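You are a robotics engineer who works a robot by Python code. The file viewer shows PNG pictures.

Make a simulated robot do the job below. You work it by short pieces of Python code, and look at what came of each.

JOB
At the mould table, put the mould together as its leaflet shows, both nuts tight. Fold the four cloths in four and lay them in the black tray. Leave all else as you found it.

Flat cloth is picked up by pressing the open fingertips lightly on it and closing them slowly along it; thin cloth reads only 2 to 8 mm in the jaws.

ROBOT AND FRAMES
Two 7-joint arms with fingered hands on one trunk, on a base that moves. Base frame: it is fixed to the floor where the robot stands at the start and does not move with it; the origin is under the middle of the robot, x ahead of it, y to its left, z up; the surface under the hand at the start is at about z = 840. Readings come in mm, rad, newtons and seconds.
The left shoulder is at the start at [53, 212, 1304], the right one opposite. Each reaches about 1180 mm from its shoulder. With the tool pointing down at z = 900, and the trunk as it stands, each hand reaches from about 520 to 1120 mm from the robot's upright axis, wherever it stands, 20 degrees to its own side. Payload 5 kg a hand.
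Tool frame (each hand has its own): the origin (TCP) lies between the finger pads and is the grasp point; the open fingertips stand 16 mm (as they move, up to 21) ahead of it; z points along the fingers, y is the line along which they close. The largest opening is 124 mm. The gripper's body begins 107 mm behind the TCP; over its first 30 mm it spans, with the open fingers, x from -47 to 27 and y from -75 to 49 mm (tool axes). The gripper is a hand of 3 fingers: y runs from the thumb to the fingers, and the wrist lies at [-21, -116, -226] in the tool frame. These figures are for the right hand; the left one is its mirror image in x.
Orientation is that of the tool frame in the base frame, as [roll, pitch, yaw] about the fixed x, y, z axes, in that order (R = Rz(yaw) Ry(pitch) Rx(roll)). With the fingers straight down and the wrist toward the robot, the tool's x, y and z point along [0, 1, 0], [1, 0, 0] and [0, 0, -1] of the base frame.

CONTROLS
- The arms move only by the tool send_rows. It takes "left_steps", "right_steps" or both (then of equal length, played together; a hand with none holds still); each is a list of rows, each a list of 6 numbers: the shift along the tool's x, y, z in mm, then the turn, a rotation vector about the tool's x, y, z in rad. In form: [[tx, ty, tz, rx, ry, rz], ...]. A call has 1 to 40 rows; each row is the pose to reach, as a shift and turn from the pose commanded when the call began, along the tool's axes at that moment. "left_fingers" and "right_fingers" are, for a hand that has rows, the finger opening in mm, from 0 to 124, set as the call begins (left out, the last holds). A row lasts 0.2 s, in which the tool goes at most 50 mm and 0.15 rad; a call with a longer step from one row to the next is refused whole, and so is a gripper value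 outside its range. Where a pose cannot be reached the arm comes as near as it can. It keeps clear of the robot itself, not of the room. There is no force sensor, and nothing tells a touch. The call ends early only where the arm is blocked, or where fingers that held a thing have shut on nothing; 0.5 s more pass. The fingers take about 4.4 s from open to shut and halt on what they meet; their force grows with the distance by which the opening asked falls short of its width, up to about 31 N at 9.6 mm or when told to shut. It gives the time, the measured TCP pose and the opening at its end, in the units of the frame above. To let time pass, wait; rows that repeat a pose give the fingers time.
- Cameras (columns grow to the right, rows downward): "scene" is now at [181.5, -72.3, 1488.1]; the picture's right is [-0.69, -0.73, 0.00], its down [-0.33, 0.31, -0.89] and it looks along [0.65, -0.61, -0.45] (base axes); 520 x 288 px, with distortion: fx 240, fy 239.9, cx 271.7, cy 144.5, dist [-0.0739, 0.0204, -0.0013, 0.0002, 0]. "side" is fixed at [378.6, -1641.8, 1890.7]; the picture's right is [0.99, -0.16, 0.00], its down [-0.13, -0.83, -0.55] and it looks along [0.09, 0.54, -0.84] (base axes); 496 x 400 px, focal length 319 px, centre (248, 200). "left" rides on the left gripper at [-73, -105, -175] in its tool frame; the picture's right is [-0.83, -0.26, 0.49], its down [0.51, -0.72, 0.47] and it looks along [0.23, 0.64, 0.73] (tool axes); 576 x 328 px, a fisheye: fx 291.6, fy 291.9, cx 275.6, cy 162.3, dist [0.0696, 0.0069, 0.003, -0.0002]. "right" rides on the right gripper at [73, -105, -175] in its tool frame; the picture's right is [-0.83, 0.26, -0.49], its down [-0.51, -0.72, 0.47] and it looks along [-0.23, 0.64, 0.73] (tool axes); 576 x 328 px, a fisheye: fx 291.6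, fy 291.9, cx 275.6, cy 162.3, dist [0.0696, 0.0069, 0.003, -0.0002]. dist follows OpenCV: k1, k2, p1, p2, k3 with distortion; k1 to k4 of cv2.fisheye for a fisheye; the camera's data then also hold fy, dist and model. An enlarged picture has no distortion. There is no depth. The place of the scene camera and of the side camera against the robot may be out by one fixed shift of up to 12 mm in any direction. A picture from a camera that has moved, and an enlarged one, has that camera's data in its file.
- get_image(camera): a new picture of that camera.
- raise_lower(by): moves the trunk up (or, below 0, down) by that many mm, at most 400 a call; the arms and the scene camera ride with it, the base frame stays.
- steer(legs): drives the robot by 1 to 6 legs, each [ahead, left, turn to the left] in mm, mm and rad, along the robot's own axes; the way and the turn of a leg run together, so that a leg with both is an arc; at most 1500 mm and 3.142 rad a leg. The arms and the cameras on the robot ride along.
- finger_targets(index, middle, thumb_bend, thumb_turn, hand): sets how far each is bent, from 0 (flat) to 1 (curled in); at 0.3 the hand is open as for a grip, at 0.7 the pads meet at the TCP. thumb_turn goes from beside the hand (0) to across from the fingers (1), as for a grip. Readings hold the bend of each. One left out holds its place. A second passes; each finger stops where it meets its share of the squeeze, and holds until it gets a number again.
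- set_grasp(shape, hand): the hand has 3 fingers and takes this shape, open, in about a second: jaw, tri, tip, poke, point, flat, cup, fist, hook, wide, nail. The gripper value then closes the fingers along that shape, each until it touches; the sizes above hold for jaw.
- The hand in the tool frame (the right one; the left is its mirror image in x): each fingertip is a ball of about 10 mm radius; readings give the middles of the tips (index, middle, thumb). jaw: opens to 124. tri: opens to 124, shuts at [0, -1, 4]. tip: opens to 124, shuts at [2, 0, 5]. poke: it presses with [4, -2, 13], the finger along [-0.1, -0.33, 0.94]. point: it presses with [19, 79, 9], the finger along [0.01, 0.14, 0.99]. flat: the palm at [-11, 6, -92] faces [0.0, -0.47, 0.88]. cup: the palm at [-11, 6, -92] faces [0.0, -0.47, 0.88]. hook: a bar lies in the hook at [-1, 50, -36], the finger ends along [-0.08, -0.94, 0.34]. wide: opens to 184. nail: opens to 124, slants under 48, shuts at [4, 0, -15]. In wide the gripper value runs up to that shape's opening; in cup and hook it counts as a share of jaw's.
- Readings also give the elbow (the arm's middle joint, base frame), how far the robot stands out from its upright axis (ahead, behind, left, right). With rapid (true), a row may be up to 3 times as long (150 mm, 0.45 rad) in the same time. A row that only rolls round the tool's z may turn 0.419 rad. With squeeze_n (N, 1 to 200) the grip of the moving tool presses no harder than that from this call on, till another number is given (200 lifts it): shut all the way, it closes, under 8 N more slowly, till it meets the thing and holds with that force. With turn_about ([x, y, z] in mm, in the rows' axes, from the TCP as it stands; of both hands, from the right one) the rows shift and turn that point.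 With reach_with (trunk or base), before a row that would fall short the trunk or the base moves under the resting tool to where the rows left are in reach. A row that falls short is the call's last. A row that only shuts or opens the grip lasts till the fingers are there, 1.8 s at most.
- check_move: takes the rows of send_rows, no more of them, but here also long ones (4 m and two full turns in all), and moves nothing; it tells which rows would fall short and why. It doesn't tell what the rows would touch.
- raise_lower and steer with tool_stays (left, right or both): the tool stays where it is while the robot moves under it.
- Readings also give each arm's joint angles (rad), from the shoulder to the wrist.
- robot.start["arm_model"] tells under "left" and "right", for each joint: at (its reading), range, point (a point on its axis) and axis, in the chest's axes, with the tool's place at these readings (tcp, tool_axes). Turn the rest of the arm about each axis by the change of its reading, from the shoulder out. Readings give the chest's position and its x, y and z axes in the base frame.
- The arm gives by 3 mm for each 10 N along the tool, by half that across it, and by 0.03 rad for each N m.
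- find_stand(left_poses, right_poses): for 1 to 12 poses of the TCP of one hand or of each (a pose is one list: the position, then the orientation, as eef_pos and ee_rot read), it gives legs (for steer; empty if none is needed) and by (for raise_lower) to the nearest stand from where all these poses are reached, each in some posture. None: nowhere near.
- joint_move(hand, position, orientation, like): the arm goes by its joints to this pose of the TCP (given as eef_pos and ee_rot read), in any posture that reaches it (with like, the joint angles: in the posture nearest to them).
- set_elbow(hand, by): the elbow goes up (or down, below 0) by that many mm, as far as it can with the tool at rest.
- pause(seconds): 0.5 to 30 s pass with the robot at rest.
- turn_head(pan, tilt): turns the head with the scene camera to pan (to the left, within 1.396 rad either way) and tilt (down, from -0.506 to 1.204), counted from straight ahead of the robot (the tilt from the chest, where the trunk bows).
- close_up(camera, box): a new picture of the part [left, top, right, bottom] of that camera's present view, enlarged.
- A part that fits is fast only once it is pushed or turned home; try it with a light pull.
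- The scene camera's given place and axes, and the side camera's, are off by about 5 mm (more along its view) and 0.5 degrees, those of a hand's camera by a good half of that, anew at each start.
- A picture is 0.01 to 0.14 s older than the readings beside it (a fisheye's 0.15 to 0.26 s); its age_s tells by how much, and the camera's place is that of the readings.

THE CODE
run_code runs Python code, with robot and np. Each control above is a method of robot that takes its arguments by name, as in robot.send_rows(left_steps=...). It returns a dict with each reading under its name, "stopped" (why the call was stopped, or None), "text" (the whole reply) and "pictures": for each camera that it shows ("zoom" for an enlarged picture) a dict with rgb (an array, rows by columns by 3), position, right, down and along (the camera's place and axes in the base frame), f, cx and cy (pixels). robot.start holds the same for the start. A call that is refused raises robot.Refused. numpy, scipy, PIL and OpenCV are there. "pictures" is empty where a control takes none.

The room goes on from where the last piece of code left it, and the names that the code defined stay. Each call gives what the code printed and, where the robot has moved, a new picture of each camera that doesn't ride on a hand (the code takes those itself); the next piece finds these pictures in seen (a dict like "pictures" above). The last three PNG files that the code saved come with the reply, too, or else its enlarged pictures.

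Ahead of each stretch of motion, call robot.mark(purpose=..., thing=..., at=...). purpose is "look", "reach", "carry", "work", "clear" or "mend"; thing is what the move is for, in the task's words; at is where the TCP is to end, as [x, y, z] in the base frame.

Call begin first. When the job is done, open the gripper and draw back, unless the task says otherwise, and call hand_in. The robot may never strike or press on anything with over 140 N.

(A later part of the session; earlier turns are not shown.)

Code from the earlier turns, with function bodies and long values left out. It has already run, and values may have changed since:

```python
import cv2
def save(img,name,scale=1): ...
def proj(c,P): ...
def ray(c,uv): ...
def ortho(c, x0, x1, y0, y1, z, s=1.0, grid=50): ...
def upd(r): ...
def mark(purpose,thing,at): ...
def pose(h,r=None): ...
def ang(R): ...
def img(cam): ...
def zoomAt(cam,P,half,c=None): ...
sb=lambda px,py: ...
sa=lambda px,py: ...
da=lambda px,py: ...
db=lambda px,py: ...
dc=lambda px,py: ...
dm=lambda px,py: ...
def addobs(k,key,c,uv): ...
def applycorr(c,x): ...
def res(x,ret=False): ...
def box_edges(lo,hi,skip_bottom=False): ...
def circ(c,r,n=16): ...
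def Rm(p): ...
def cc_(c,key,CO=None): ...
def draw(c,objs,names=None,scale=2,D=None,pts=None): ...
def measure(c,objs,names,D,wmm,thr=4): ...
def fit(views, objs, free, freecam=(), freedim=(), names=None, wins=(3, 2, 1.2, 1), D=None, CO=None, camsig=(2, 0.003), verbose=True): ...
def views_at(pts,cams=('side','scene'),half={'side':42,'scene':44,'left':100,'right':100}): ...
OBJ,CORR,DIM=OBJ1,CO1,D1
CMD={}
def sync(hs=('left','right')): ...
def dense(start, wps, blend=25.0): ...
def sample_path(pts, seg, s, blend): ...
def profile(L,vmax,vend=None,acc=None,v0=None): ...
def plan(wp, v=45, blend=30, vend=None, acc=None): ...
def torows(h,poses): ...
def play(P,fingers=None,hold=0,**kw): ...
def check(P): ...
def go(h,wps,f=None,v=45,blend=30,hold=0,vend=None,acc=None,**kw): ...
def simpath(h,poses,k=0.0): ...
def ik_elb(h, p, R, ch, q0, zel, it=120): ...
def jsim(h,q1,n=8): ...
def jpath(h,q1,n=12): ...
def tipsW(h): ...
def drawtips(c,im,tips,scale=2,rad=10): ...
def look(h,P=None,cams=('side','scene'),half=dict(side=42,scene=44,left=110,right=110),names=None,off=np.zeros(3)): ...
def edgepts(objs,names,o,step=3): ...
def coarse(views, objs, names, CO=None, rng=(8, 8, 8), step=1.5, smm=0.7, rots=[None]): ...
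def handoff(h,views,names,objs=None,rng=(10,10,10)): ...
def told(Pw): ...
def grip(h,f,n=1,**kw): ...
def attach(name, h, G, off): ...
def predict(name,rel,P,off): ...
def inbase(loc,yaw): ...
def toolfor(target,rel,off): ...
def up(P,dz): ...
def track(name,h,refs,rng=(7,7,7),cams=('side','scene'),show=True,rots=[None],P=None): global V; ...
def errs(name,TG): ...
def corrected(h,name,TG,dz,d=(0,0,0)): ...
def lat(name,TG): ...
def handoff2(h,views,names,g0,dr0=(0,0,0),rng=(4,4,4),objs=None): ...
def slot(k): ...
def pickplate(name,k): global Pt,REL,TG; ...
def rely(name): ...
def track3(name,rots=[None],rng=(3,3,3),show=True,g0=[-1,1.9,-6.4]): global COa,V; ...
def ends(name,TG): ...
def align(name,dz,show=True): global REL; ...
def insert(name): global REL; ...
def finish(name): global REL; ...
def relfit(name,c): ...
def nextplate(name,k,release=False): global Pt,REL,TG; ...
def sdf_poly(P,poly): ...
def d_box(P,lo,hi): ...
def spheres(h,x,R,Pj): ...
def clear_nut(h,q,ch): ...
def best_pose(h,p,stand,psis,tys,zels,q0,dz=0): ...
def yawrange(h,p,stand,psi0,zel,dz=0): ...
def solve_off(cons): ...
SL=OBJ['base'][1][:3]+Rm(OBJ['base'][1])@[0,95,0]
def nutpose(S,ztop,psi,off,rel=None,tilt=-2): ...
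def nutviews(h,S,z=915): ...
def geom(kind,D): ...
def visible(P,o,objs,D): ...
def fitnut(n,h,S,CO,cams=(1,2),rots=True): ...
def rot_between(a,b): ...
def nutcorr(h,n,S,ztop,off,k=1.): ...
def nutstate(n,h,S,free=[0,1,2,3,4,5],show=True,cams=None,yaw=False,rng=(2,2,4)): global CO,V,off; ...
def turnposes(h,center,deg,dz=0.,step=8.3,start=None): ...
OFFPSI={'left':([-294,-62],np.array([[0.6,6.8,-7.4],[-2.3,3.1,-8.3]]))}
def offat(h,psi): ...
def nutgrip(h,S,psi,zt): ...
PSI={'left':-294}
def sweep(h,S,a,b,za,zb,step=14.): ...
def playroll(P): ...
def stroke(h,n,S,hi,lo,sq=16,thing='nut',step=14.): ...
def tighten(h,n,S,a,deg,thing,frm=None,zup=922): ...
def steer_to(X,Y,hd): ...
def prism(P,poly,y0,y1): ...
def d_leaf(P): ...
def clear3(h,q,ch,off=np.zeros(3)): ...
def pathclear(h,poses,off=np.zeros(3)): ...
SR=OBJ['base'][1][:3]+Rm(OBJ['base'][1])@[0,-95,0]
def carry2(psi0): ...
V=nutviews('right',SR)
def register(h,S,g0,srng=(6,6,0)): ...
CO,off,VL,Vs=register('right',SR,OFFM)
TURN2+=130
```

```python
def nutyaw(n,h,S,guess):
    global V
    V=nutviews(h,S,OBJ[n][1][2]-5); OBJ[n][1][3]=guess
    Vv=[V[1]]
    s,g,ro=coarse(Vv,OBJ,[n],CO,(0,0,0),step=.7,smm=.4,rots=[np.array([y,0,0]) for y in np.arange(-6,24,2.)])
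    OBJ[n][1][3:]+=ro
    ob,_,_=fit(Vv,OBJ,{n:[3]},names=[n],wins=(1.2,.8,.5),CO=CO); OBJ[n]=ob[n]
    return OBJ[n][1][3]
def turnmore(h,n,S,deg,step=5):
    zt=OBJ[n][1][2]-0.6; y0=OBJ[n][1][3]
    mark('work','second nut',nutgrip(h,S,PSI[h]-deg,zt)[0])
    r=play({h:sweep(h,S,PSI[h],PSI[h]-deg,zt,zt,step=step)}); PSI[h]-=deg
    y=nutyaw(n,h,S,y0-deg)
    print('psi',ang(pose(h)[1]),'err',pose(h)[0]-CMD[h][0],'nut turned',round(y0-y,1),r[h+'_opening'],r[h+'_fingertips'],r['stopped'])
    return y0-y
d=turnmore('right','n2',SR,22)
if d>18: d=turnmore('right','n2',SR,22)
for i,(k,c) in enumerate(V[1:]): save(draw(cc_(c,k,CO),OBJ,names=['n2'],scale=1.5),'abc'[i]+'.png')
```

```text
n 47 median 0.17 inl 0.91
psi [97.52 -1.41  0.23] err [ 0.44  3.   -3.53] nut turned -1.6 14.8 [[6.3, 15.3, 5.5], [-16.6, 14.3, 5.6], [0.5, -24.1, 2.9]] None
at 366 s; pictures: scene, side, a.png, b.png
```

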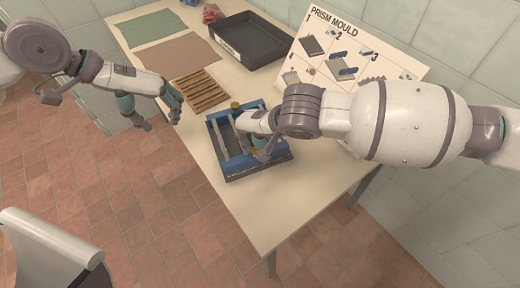

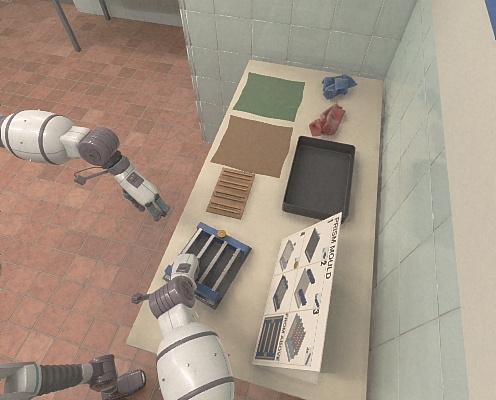

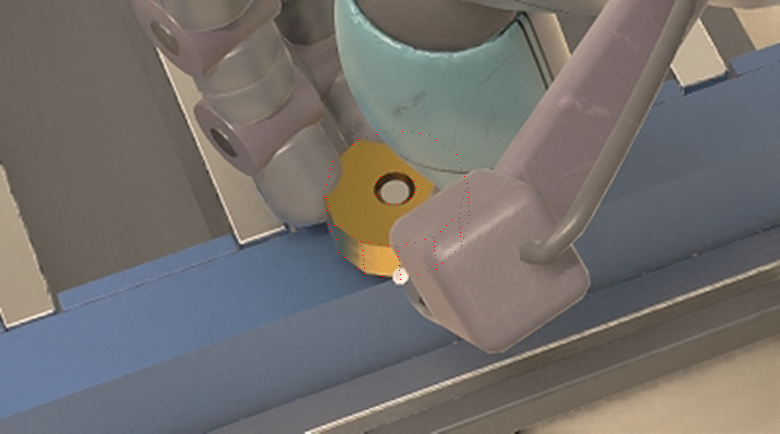

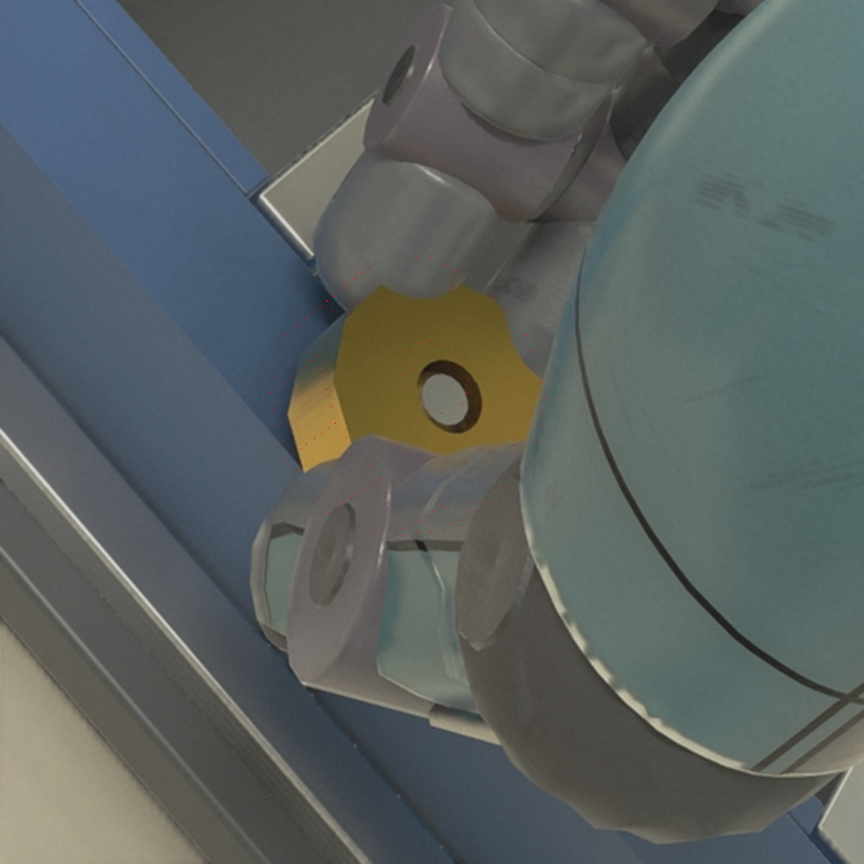

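```python
y0=OBJ['n2'][1][3]
zt=908.0
mark('work','second nut',nutgrip('right',SR,PSI['right']-15,zt)[0])
r=play({'right':sweep('right',SR,PSI['right'],PSI['right']-15,zt,zt,step=5)}); PSI['right']-=15
print(r['right_opening'],r['right_fingertips'],ang(pose('right')[1]),pose('right')[0]-CMD['right'][0])
OBJ['n2'][1][3]=y0-7
nutstate('n2','right',SR,yaw=True,free=[0,1,2,3],cams=[2])
print('turned',y0-OBJ['n2'][1][3])
```

```text
14.1 [[11.1, 14.1, 4.7], [-14.9, 13.4, 5.1], [1.1, -23.2, 3.0]] [82.51 -1.58  0.29] [ 1.53  2.44 -3.87]
n 1064 median 0.18 inl 0.74
score 9.13 [0. 2. 0.]
n 1453 median 0.28 inl 0.75
off [ 2.18  6.31 -2.68] [0.37 0.09 0.47] scene [2. 3. 0.]
n 51 median 0.17 inl 1.0
n2 [  140.19 -1279.58   907.32 -1396.33     0.       0.  ] bottom-stud [  0.71   0.13 -11.68] tilt [0. 0.] rel [-1.75 -1.15 -1.44]
turned 12.801574991991856
at 368 s; pictures: scene, side, a.png, b.png, c.png
```

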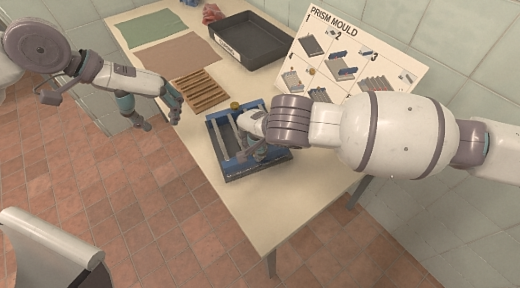

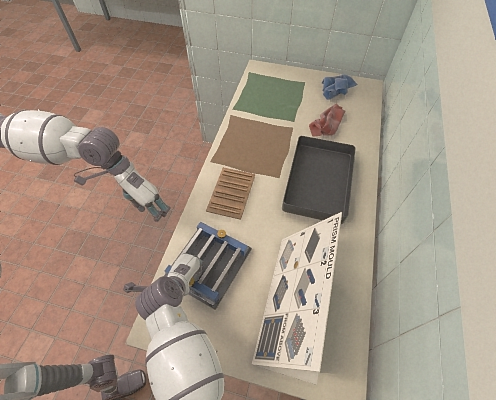

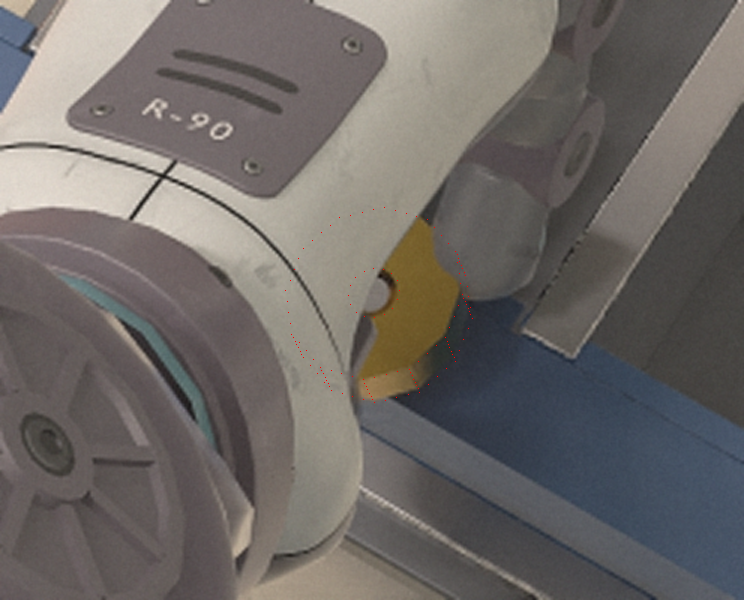

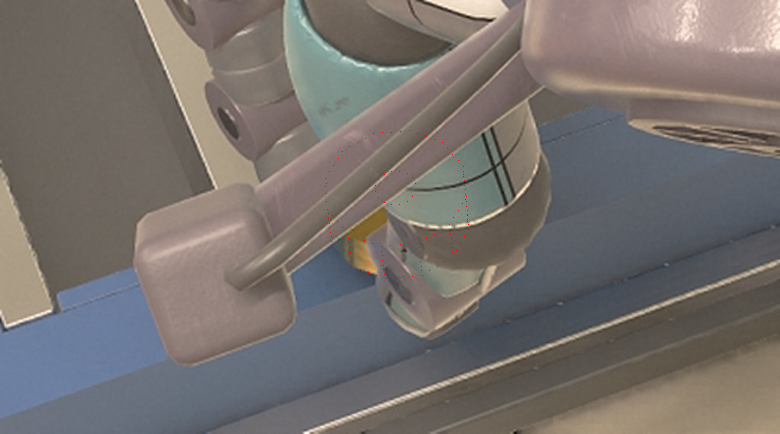

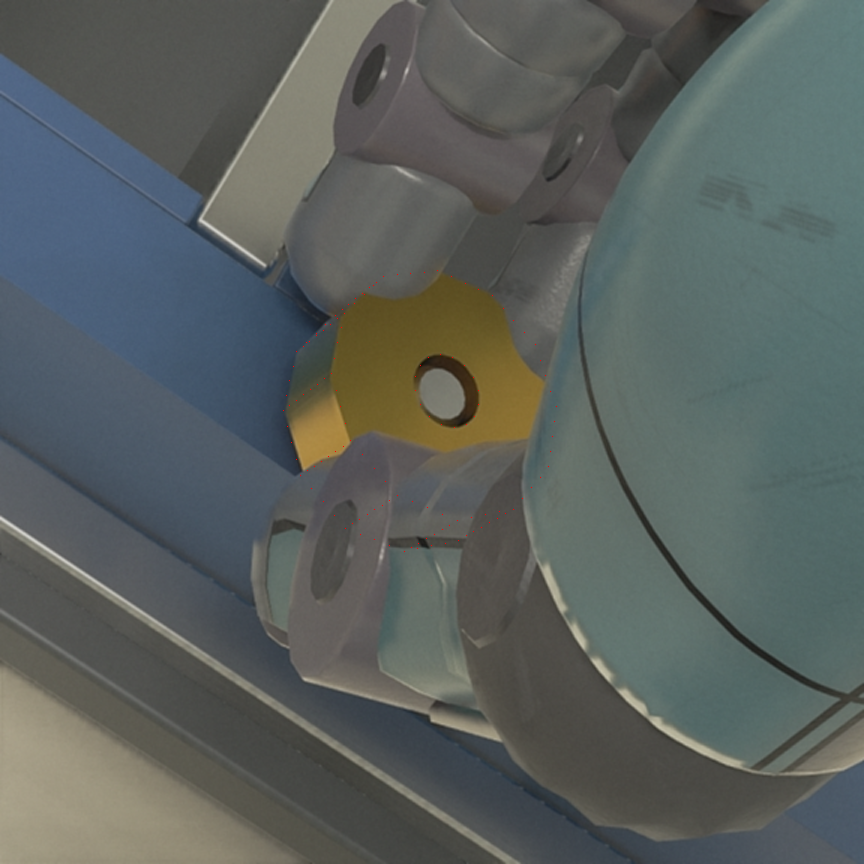

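```python
def turnmore(deg,show=True):
    y0=OBJ['n2'][1][3]; zt=909.0
    mark('work','second nut',nutgrip('right',SR,PSI['right']-deg,zt)[0])
    r=play({'right':sweep('right',SR,PSI['right'],PSI['right']-deg,zt,zt,step=5)}); PSI['right']-=deg
    print(r['stopped'],r['right_opening'],r['right_fingertips'],ang(pose('right')[1]),pose('right')[0]-CMD['right'][0])
    OBJ['n2'][1][3]=y0-deg/2
    nutstate('n2','right',SR,yaw=True,free=[0,1,2,3],cams=[0,2],show=show)
    print('turned',y0-OBJ['n2'][1][3]); return y0-OBJ['n2'][1][3]
OBJ['n2'][1][:3]=[SR[0],SR[1],908]
d=turnmore(17)
if d>13: d=turnmore(17)
```

```text
None 14.1 [[11.1, 12.0, 5.0], [-15.3, 14.8, 4.8], [-0.6, -23.1, 2.8]] [66.07 -1.64  0.29] [ 1.16  2.17 -4.56]
n 985 median 0.19 inl 0.74
score 6.4 [ 4.  4. -2.]
n 960 median 0.49 inl 0.51
off [-1.62  4.92 -1.28] [-0.11 -0.57  1.04] scene [2. 3. 0.]
n 84 median 0.1 inl 1.0
n2 [  139.15 -1279.16   905.24 -1408.19     0.       0.  ] bottom-stud [ -0.33   0.54 -13.76] tilt [0. 0.] rel [-4.08  1.42  2.6 ]
turned 11.86421392802049
at 369 s; pictures: scene, side, a.png, b.png, c.png
```

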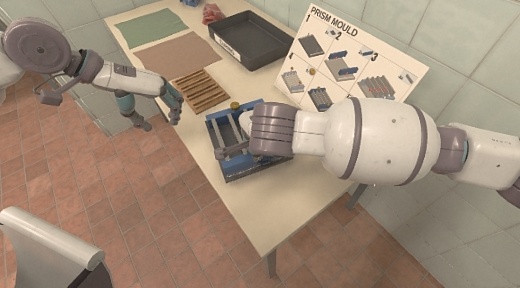

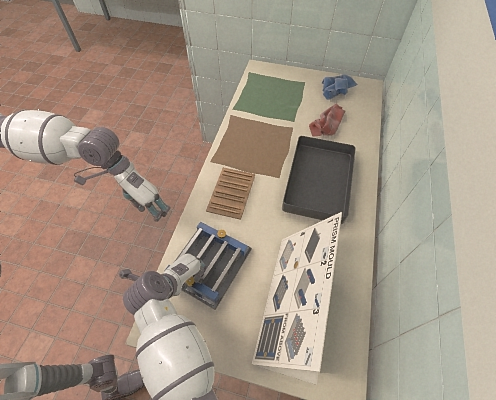

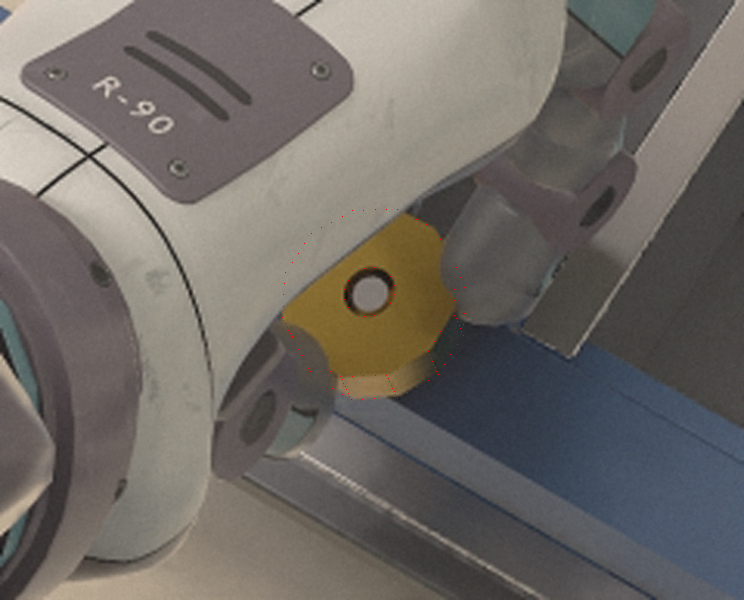

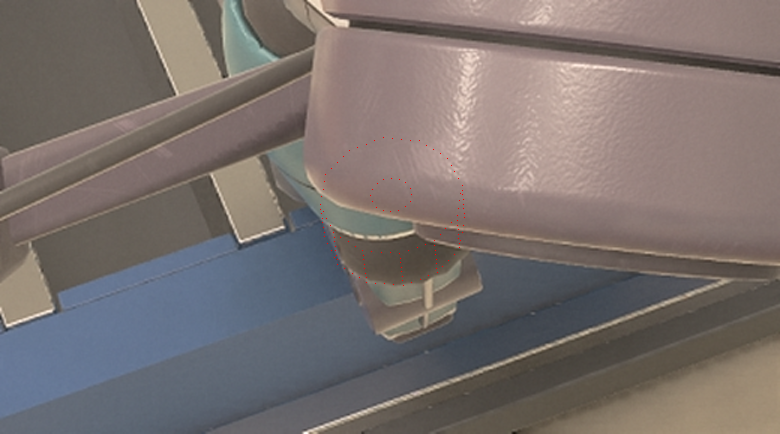

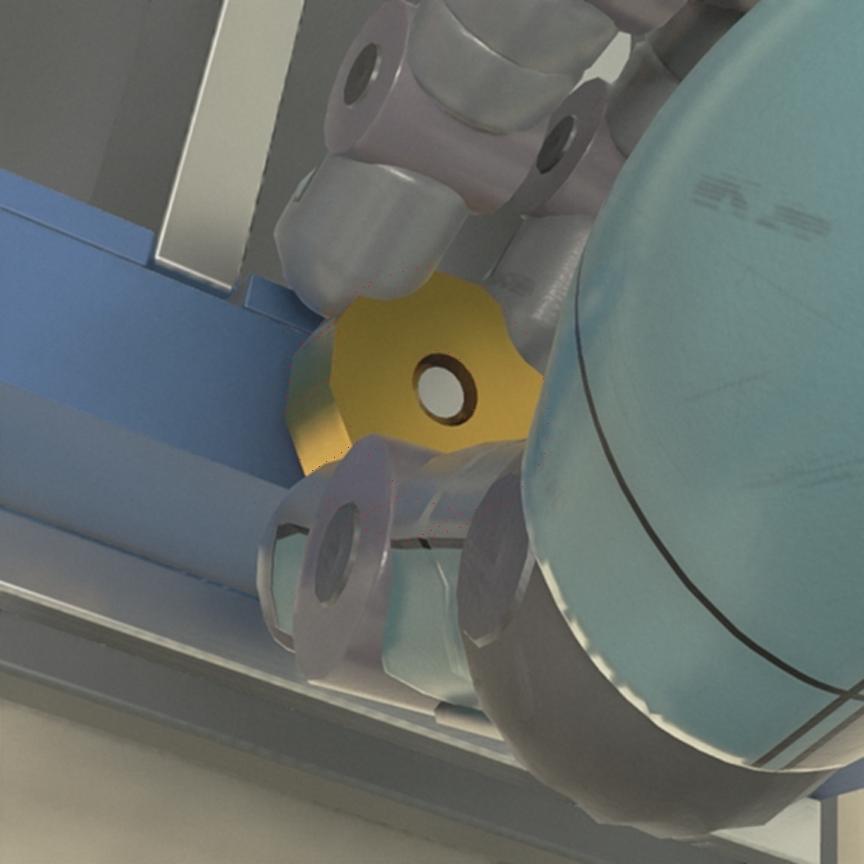

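```python
def turnmore(deg,show=True,zt=906.3):
    y0=OBJ['n2'][1][3]
    mark('work','second nut',nutgrip('right',SR,PSI['right']-deg,zt)[0])
    r=play({'right':sweep('right',SR,PSI['right'],PSI['right']-deg,zt,zt,step=5)}); PSI['right']-=deg
    print(r['stopped'],r['right_opening'],r['right_fingertips'],ang(pose('right')[1]),pose('right')[0]-CMD['right'][0])
    OBJ['n2'][1][:4]=[SR[0],SR[1],908,y0-deg/2]
    nutstate('n2','right',SR,yaw=True,free=[0,1,2,3],cams=[0,2],show=show)
    print('turned',y0-OBJ['n2'][1][3]); return y0-OBJ['n2'][1][3]
d=turnmore(17)
if d>9: d=turnmore(16)
```

```text
None 14.1 [[10.6, 13.3, 5.0], [-15.3, 14.8, 4.8], [1.2, -22.8, 3.3]] [48.88 -1.47  0.11] [ 1.99  1.92 -1.95]
n 902 median 0.27 inl 0.68
score 8.56 [ 3.  3. -3.]
n 1529 median 0.28 inl 0.76
off [ 1.95  6.64 -4.16] [0.82 0.12 1.47] scene [2. 3. 0.]
n 85 median 0.12 inl 1.0
n2 [  139.7  -1279.79   907.38 -1422.24     0.       0.  ] bottom-stud [  0.22  -0.08 -11.62] tilt [0. 0.] rel [-1.97 -2.38 -2.41]
turned 14.052331723788711
None 14.1 [[14.3, 10.2, 3.8], [-15.3, 14.8, 4.8], [0.4, -23.7, 2.5]] [33.07 -1.41  0.17] [ 1.54  1.17 -2.2 ]
n 611 median 0.32 inl 0.62
score 6.4 [ 5.  3. -2.]
n 1380 median 0.28 inl 0.7
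off [ 1.83  6.18 -3.91] [0.76 0.17 2.6 ] scene [3. 3. 0.]
n 71 median 0.14 inl 1.0
n2 [  139.87 -1279.96   907.66 -1420.5      0.       0.  ] bottom-stud [  0.39  -0.26 -11.34] tilt [0. 0.] rel [-2.17 -1.4  -2.51]
turned -1.7421930593338857
at 371 s; pictures: scene, side, a.png, b.png, c.png
```

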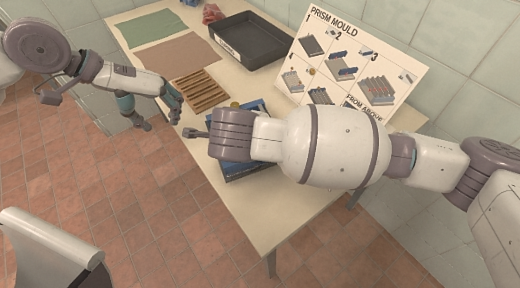

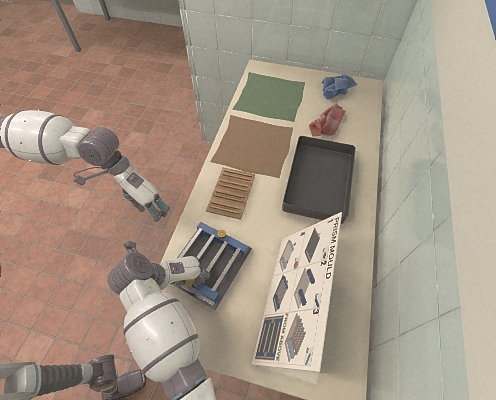

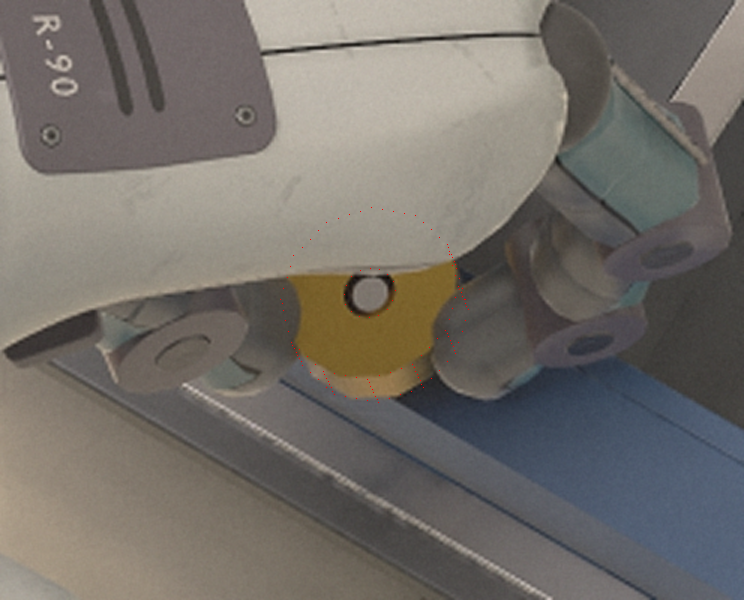

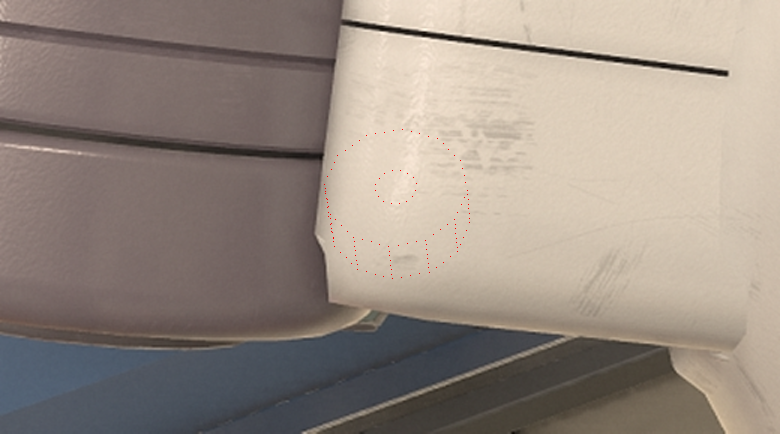

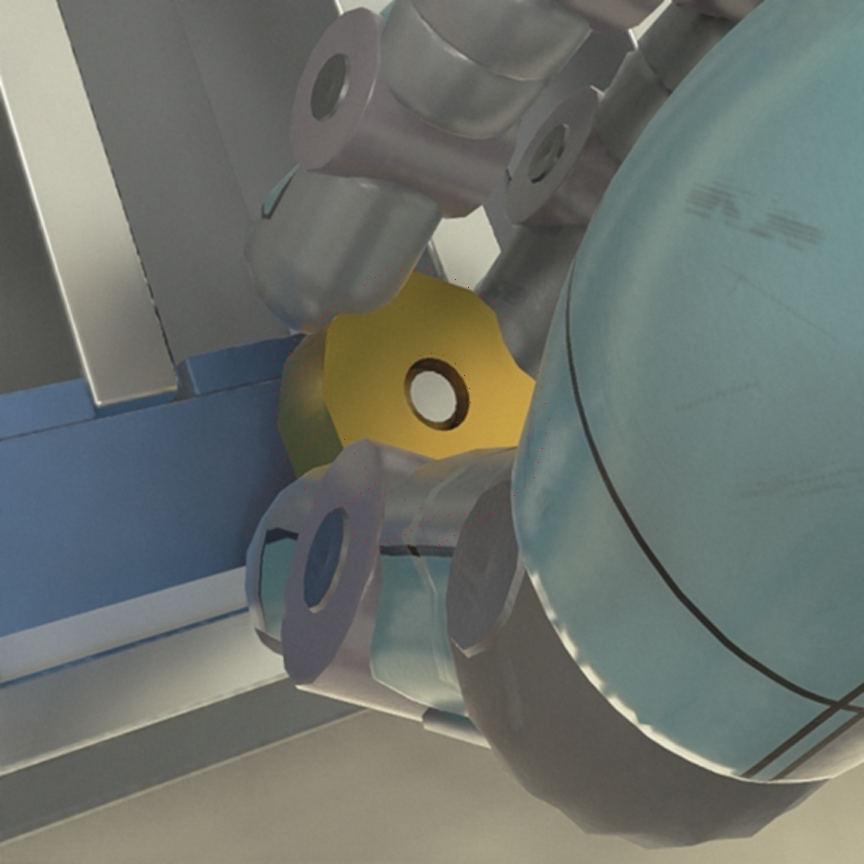

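```python
OBJ['n2'][1][:3]=[SR[0],SR[1],907.8]
mark('work','second nut',nutgrip('right',SR,120,906.5)[0])
play({'right':[CMD['right']]},{'right':40})
r=playroll({'right':sweep('right',SR,PSI['right'],155,906.5,906.5)}); PSI['right']=155; print(r['stopped'])
nutstate('n2','right',SR,yaw=True,free=[0,1,2,3],cams=[1,2],show=False); y0=OBJ['n2'][1][3]
save(draw(cc_(V[1][1],'scene',CO),OBJ,names=['n2'],scale=1.5),'a.png')
r=play({'right':[CMD['right']]},{'right':0},squeeze_n=200); print('grip',r['right_opening'],r['right_fingertips'])
r=play({'right':sweep('right',SR,155,133,906.5,906.5,step=5)}); PSI['right']=133
print(r['stopped'],r['right_opening'],r['right_fingertips'],ang(pose('right')[1]),pose('right')[0]-CMD['right'][0])
OBJ['n2'][1][3]=y0-10
nutstate('n2','right',SR,yaw=True,free=[0,1,2,3],cams=[1,2],show=False); print('turned',y0-OBJ['n2'][1][3])
save(draw(cc_(V[1][1],'scene',CO),OBJ,names=['n2'],scale=1.5),'b.png')
save(draw(cc_(V[2][1],'right',CO),OBJ,names=['n2'],scale=1.5),'c.png')
```

```text
None
n 1103 median 0.19 inl 0.8
score 6.93 [-4.  1.  1.]
n 894 median 0.35 inl 0.65
off [ 2.65  7.47 -4.17] [ 0.07 -0.6  -1.51] scene [2. 3. 0.]
n 119 median 0.13 inl 0.97
n2 [  139.9  -1279.14   906.46 -1433.31     0.       0.  ] bottom-stud [  0.42   0.56 -12.54] tilt [0. 0.] rel [-3.24 -0.65 -0.72]
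grip 19.9 [[7.9, 14.8, 3.7], [-15.6, 14.9, 5.7], [1.0, -23.9, 3.8]]
None 15.0 [[9.1, 12.0, 4.0], [-14.2, 15.9, 6.4], [-1.7, -23.4, 3.8]] [133.35  -1.29  -0.4 ] [-1.9   0.84 -1.02]
n 1097 median 0.18 inl 0.78
score 8.72 [ 0.  1. -2.]
n 1245 median 0.3 inl 0.66
off [ 1.51  7.67 -2.32] [ 0.32 -0.17  0.13] scene [3. 3. 0.]
n 85 median 0.12 inl 0.94
n2 [  139.4  -1280.01   907.81 -1450.2      0.       0.  ] bottom-stud [ -0.08  -0.31 -11.19] tilt [ 0. -0.] rel [-4.45 -2.2  -0.75]
turned 16.89527726931078
at 379 s; pictures: scene, side, a.png, b.png, c.png
```

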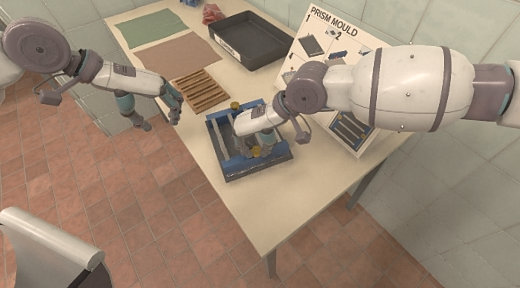

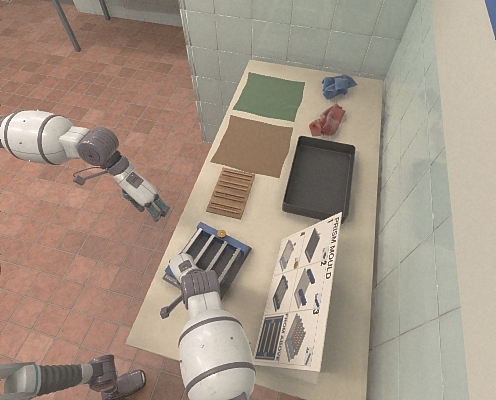

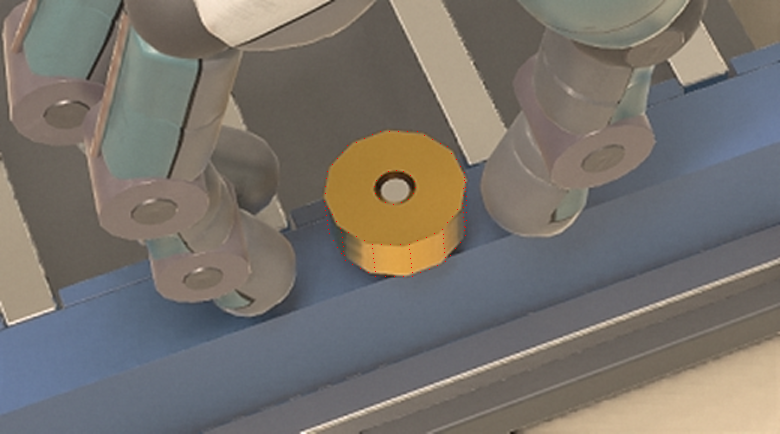

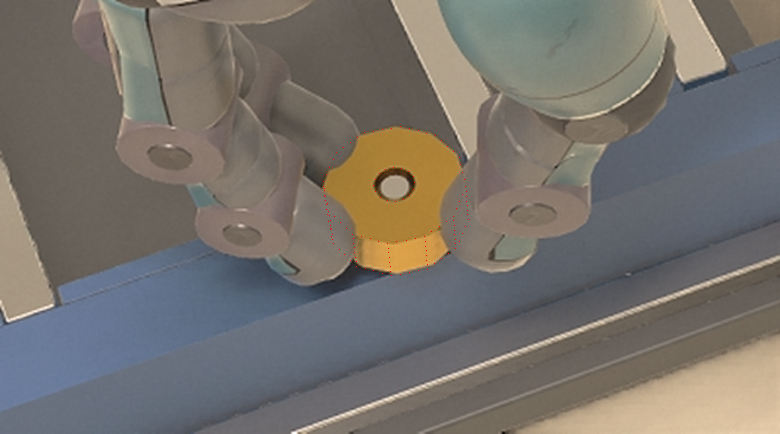

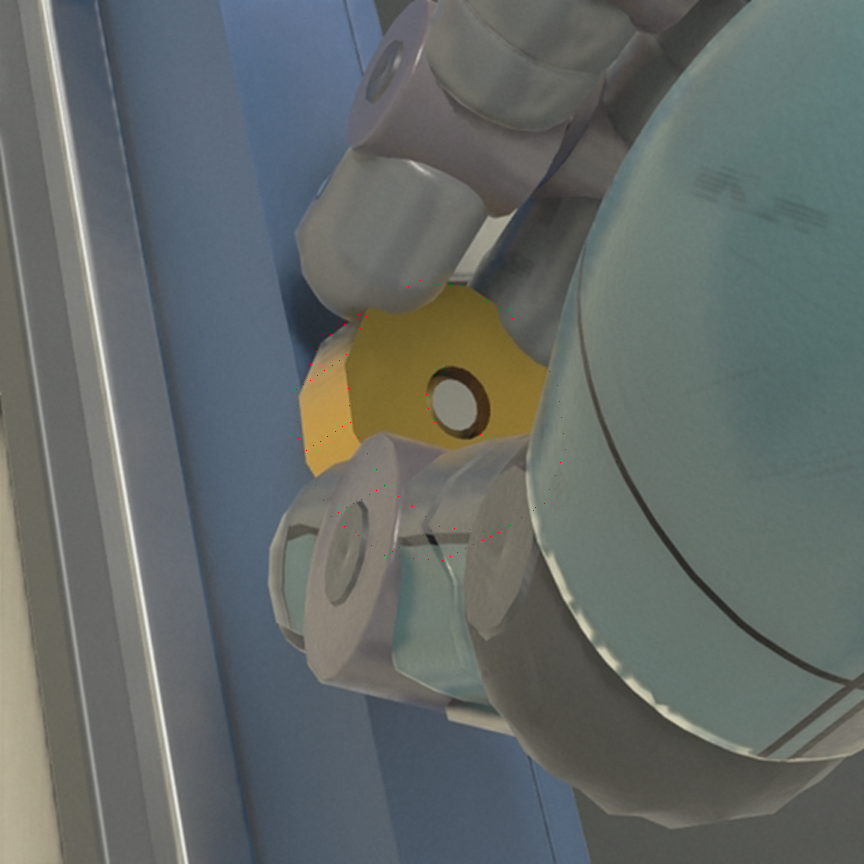

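```python
c=cc_(V[1][1],'scene',CO)
o=ortho(c,SR[0]-22,SR[0]+22,SR[1]-22,SR[1]+22,907.8,16,0)
save(o,'a.png',1)
```

```text
at 379 s; pictures: a.png
```

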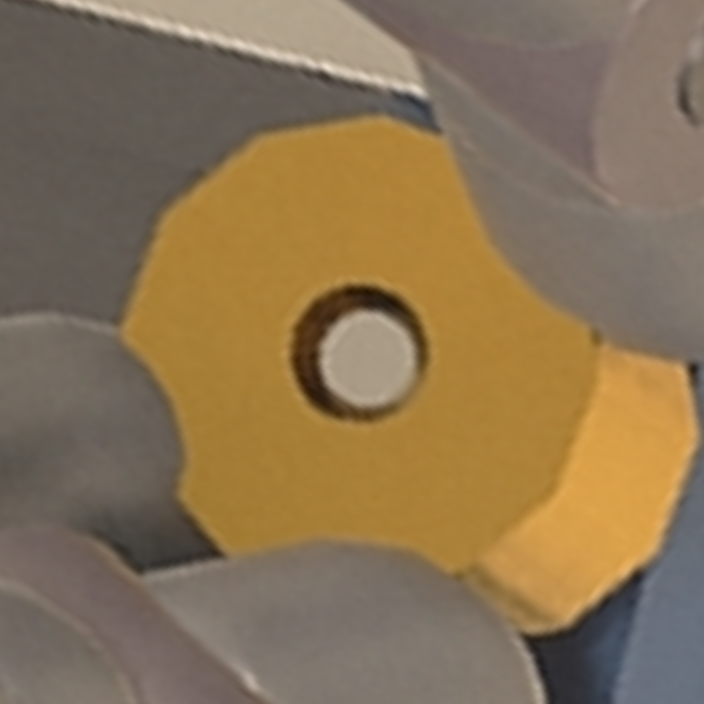

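```python
from scipy import ndimage as ndi
def nutphase(S,name=None,z=907.8):
    c=cc_(zoomAt('scene',np.array([S[0],S[1],z-5]),30,cc_(img('scene'),'scene')),'scene',CO)
    o=ortho(c,S[0]-22,S[0]+22,S[1]-22,S[1]+22,z,16,0); f=o.astype(float)
    yel=ndi.gaussian_filter(f[...,0]-f[...,2],1.5); val=ndi.gaussian_filter(f[...,0],1.5)
    best=[]
    th=np.radians(np.arange(-100,30,1.))
    for cx in np.arange(340,376,2):
      for cy in np.arange(335,372,2):
        for ph in np.arange(0,30,1.):
            a=(np.degrees(th)-ph)%30-15; r=239*np.cos(np.radians(15))/np.cos(np.radians(a))
            g=ndi.map_coordinates(yel,[cy-(r-3)*np.cos(th),cx+(r-3)*np.sin(th)],order=1)-ndi.map_coordinates(yel,[cy-(r+3)*np.cos(th),cx+(r+3)*np.sin(th)],order=1)
            best.append((g.mean(),cx,cy,ph))
    b=max(best)
    if name:
        for k in range(12):
            t=np.radians(b[3]+30*k); cv2.circle(o,(int(b[1]+239*np.sin(t)),int(b[2]-239*np.cos(t))),3,(255,0,0),-1)
        save(o,name)
    return b
b0=nutphase(SR,'a.png'); print(b0)
mark('work','second nut',nutgrip('right',SR,118,906.5)[0])
r=play({'right':sweep('right',SR,133,118,906.5,906.5,step=5)}); PSI['right']=118
print(r['stopped'],r['right_opening'],r['right_fingertips'],ang(pose('right')[1]),pose('right')[0]-CMD['right'][0])
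b1=nutphase(SR,'b.png'); print(b1)
```

```text
(np.float64(31.01297488670421), np.int64(358), np.int64(353), np.float64(6.0))
None 15.4 [[7.7, 12.2, 4.0], [-17.1, 16.0, 4.6], [-1.0, -23.0, 2.9]] [118.45  -1.58  -0.11] [-2.46  0.78 -0.99]
(np.float64(28.467665073770327), np.int64(360), np.int64(353), np.float64(18.0))
at 380 s; pictures: scene, side, a.png, b.png
```

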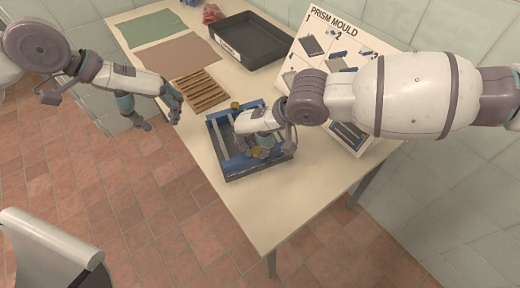

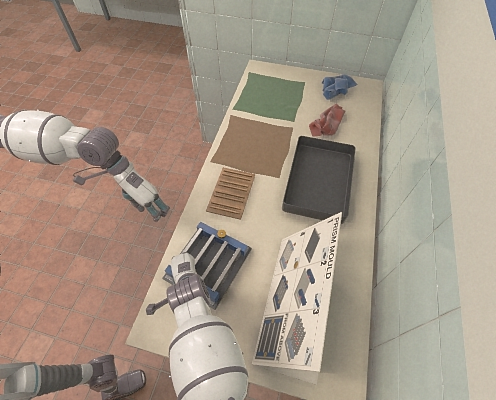

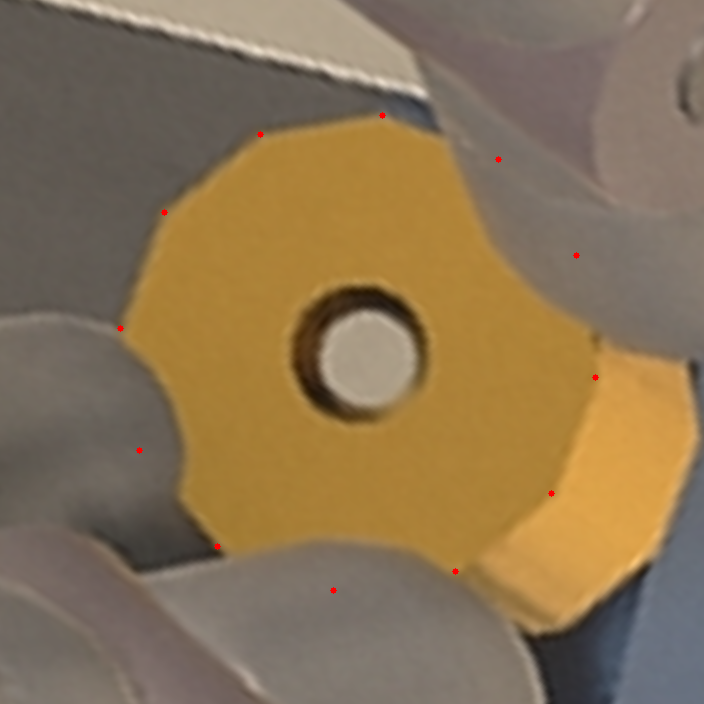

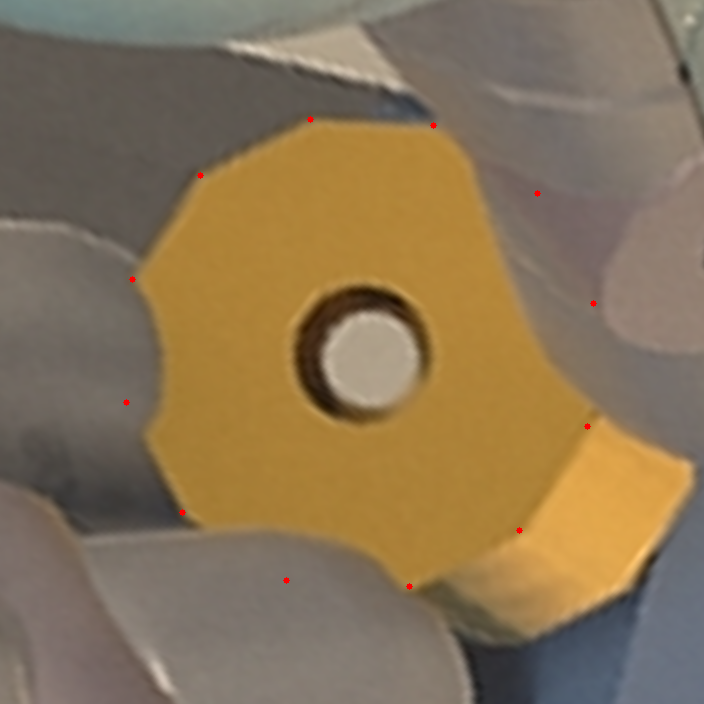

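```python
from scipy.optimize import least_squares
def studdepth(S,name=None,z=907.8,cam='scene',n=3):
    acc=[]
    c0=cc_(img(cam),cam)
    for i in range(n):
        c=cc_(zoomAt(cam,np.array([S[0],S[1],z-5]),30 if cam=='scene' else 20,c0),cam,CO)
        acc.append(ortho(c,S[0]-22,S[0]+22,S[1]-22,S[1]+22,z,16,0).astype(float))
    f=np.mean(acc,0); 
    B=ndi.gaussian_filter(f[...,2],1.0); Rr=ndi.gaussian_filter(f[...,0],1.0)
    def circ(I,c0,r0,sign,th):
        c=np.array(c0,float); r=r0
        for w in (14,8,5):
            pts=[]
            for t in th:
                rr=np.arange(r-w,r+w,.25); v=ndi.map_coordinates(I,[c[1]+rr*np.sin(t),c[0]+rr*np.cos(t)],order=1); g=sign*np.gradient(ndi.gaussian_filter1d(v,4)); k=np.argmax(g)
                pts.append([c[0]+rr[k]*np.cos(t),c[1]+rr[k]*np.sin(t)])
            pts=np.array(pts); s=least_squares(lambda p:np.hypot(*(pts-p[:2]).T)-p[2],[*c,r],loss='soft_l1',f_scale=.7); c=s.x[:2]; r=s.x[2]
        return c,r
    m=(B>np.percentile(B[290:420,290:420],75)); m[:280]=0;m[430:]=0;m[:,:280]=0;m[:,440:]=0; cy,cx=ndi.center_of_mass(m)
    cs,rs=circ(B,(cx,cy),48,-1,np.radians(np.arange(0,360,6)))
    ch,rh=circ(Rr,(cx-6,cy-4),67,1,np.radians(np.r_[100:380:6]))
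    d=ray(c,proj(c,np.array([[S[0],S[1],z]])))[0]; k=np.array([-d[1],-d[0]])/d[2]*16  # px per mm of depth
    o=f.astype(np.uint8).copy()
    if name:
        cv2.circle(o,tuple(int(round(x*16)) for x in cs),int(rs*16),(255,0,0),1,cv2.LINE_AA,4); cv2.circle(o,tuple(int(round(x*16)) for x in ch),int(rh*16),(0,255,0),1,cv2.LINE_AA,4); save(o,name)
    return round(float((cs-ch)@k/(k@k)),2),(cs-ch).round(1),k.round(1),round(rs/16,2),round(rh/16,2)
print('n2',studdepth(SR,'a.png')); print('n1',studdepth(SL,'b.png')); print('n1 side',studdepth(SL,'c.png',cam='side'))
```

```text
n2 (0.79, array([7.8, 4.5]), array([9.9, 5.7]), np.float64(3.01), np.float64(4.29))
n1 (0.7, array([10.7,  5.3]), array([15.4,  7.1]), np.float64(3.06), np.float64(4.33))
n1 side (0.8, array([ 5.7, -3.6]), array([ 7.6, -3.5]), np.float64(3.01), np.float64(4.27))
at 380 s; pictures: a.png, b.png, c.png
```

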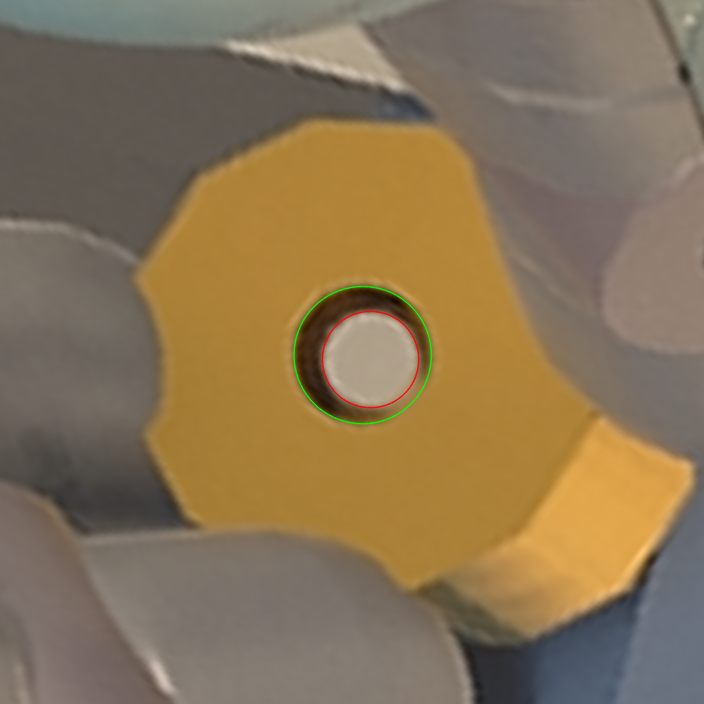

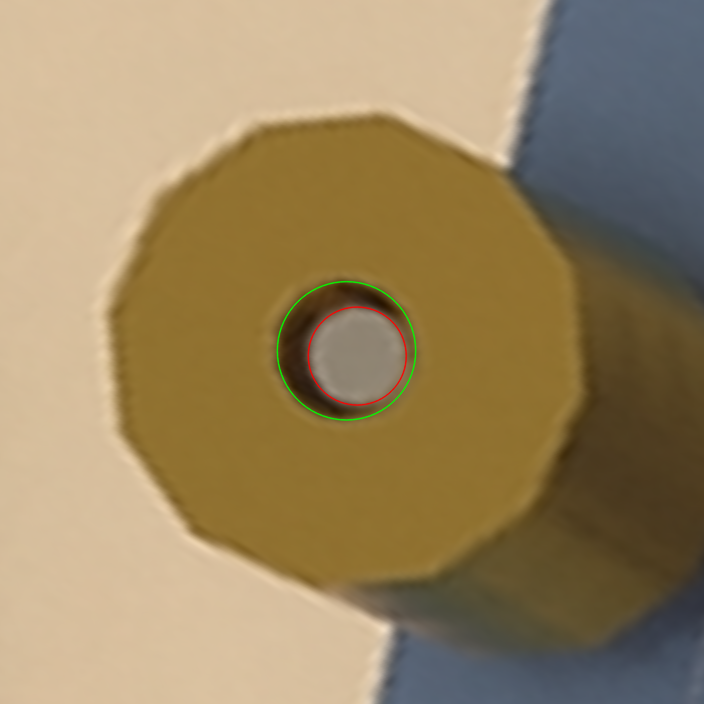

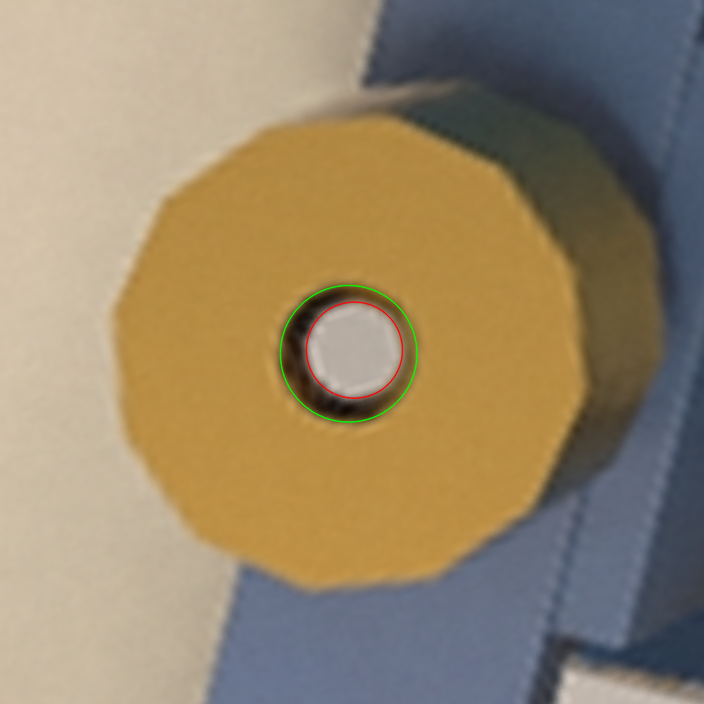

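```python
mark('work','second nut',nutgrip('right',SR,103,906.5)[0])
st=CMD['right']
r=play({'right':sweep('right',SR,118,103,906.5,906.5,step=5)}); PSI['right']=103
print(r['stopped'],r['right_opening'],r['right_fingertips'],ang(pose('right')[1]),pose('right')[0]-CMD['right'][0])
b2=nutphase(SR,'b.png'); print(b2)
print('n2',studdepth(SR,'a.png'))
```

```text
None 14.8 [[11.0, 10.5, 4.6], [-17.3, 17.0, 5.7], [-4.2, -21.9, 3.9]] [103.03  -1.64  -0.11] [-1.18  0.83 -1.45]
(np.float64(4.265684818800197), np.int64(366), np.int64(371), np.float64(23.0))
n2 (0.78, array([7.6, 4.6]), array([9.8, 5.7]), np.float64(2.99), np.float64(4.28))
at 381 s; pictures: scene, side, b.png, a.png
```

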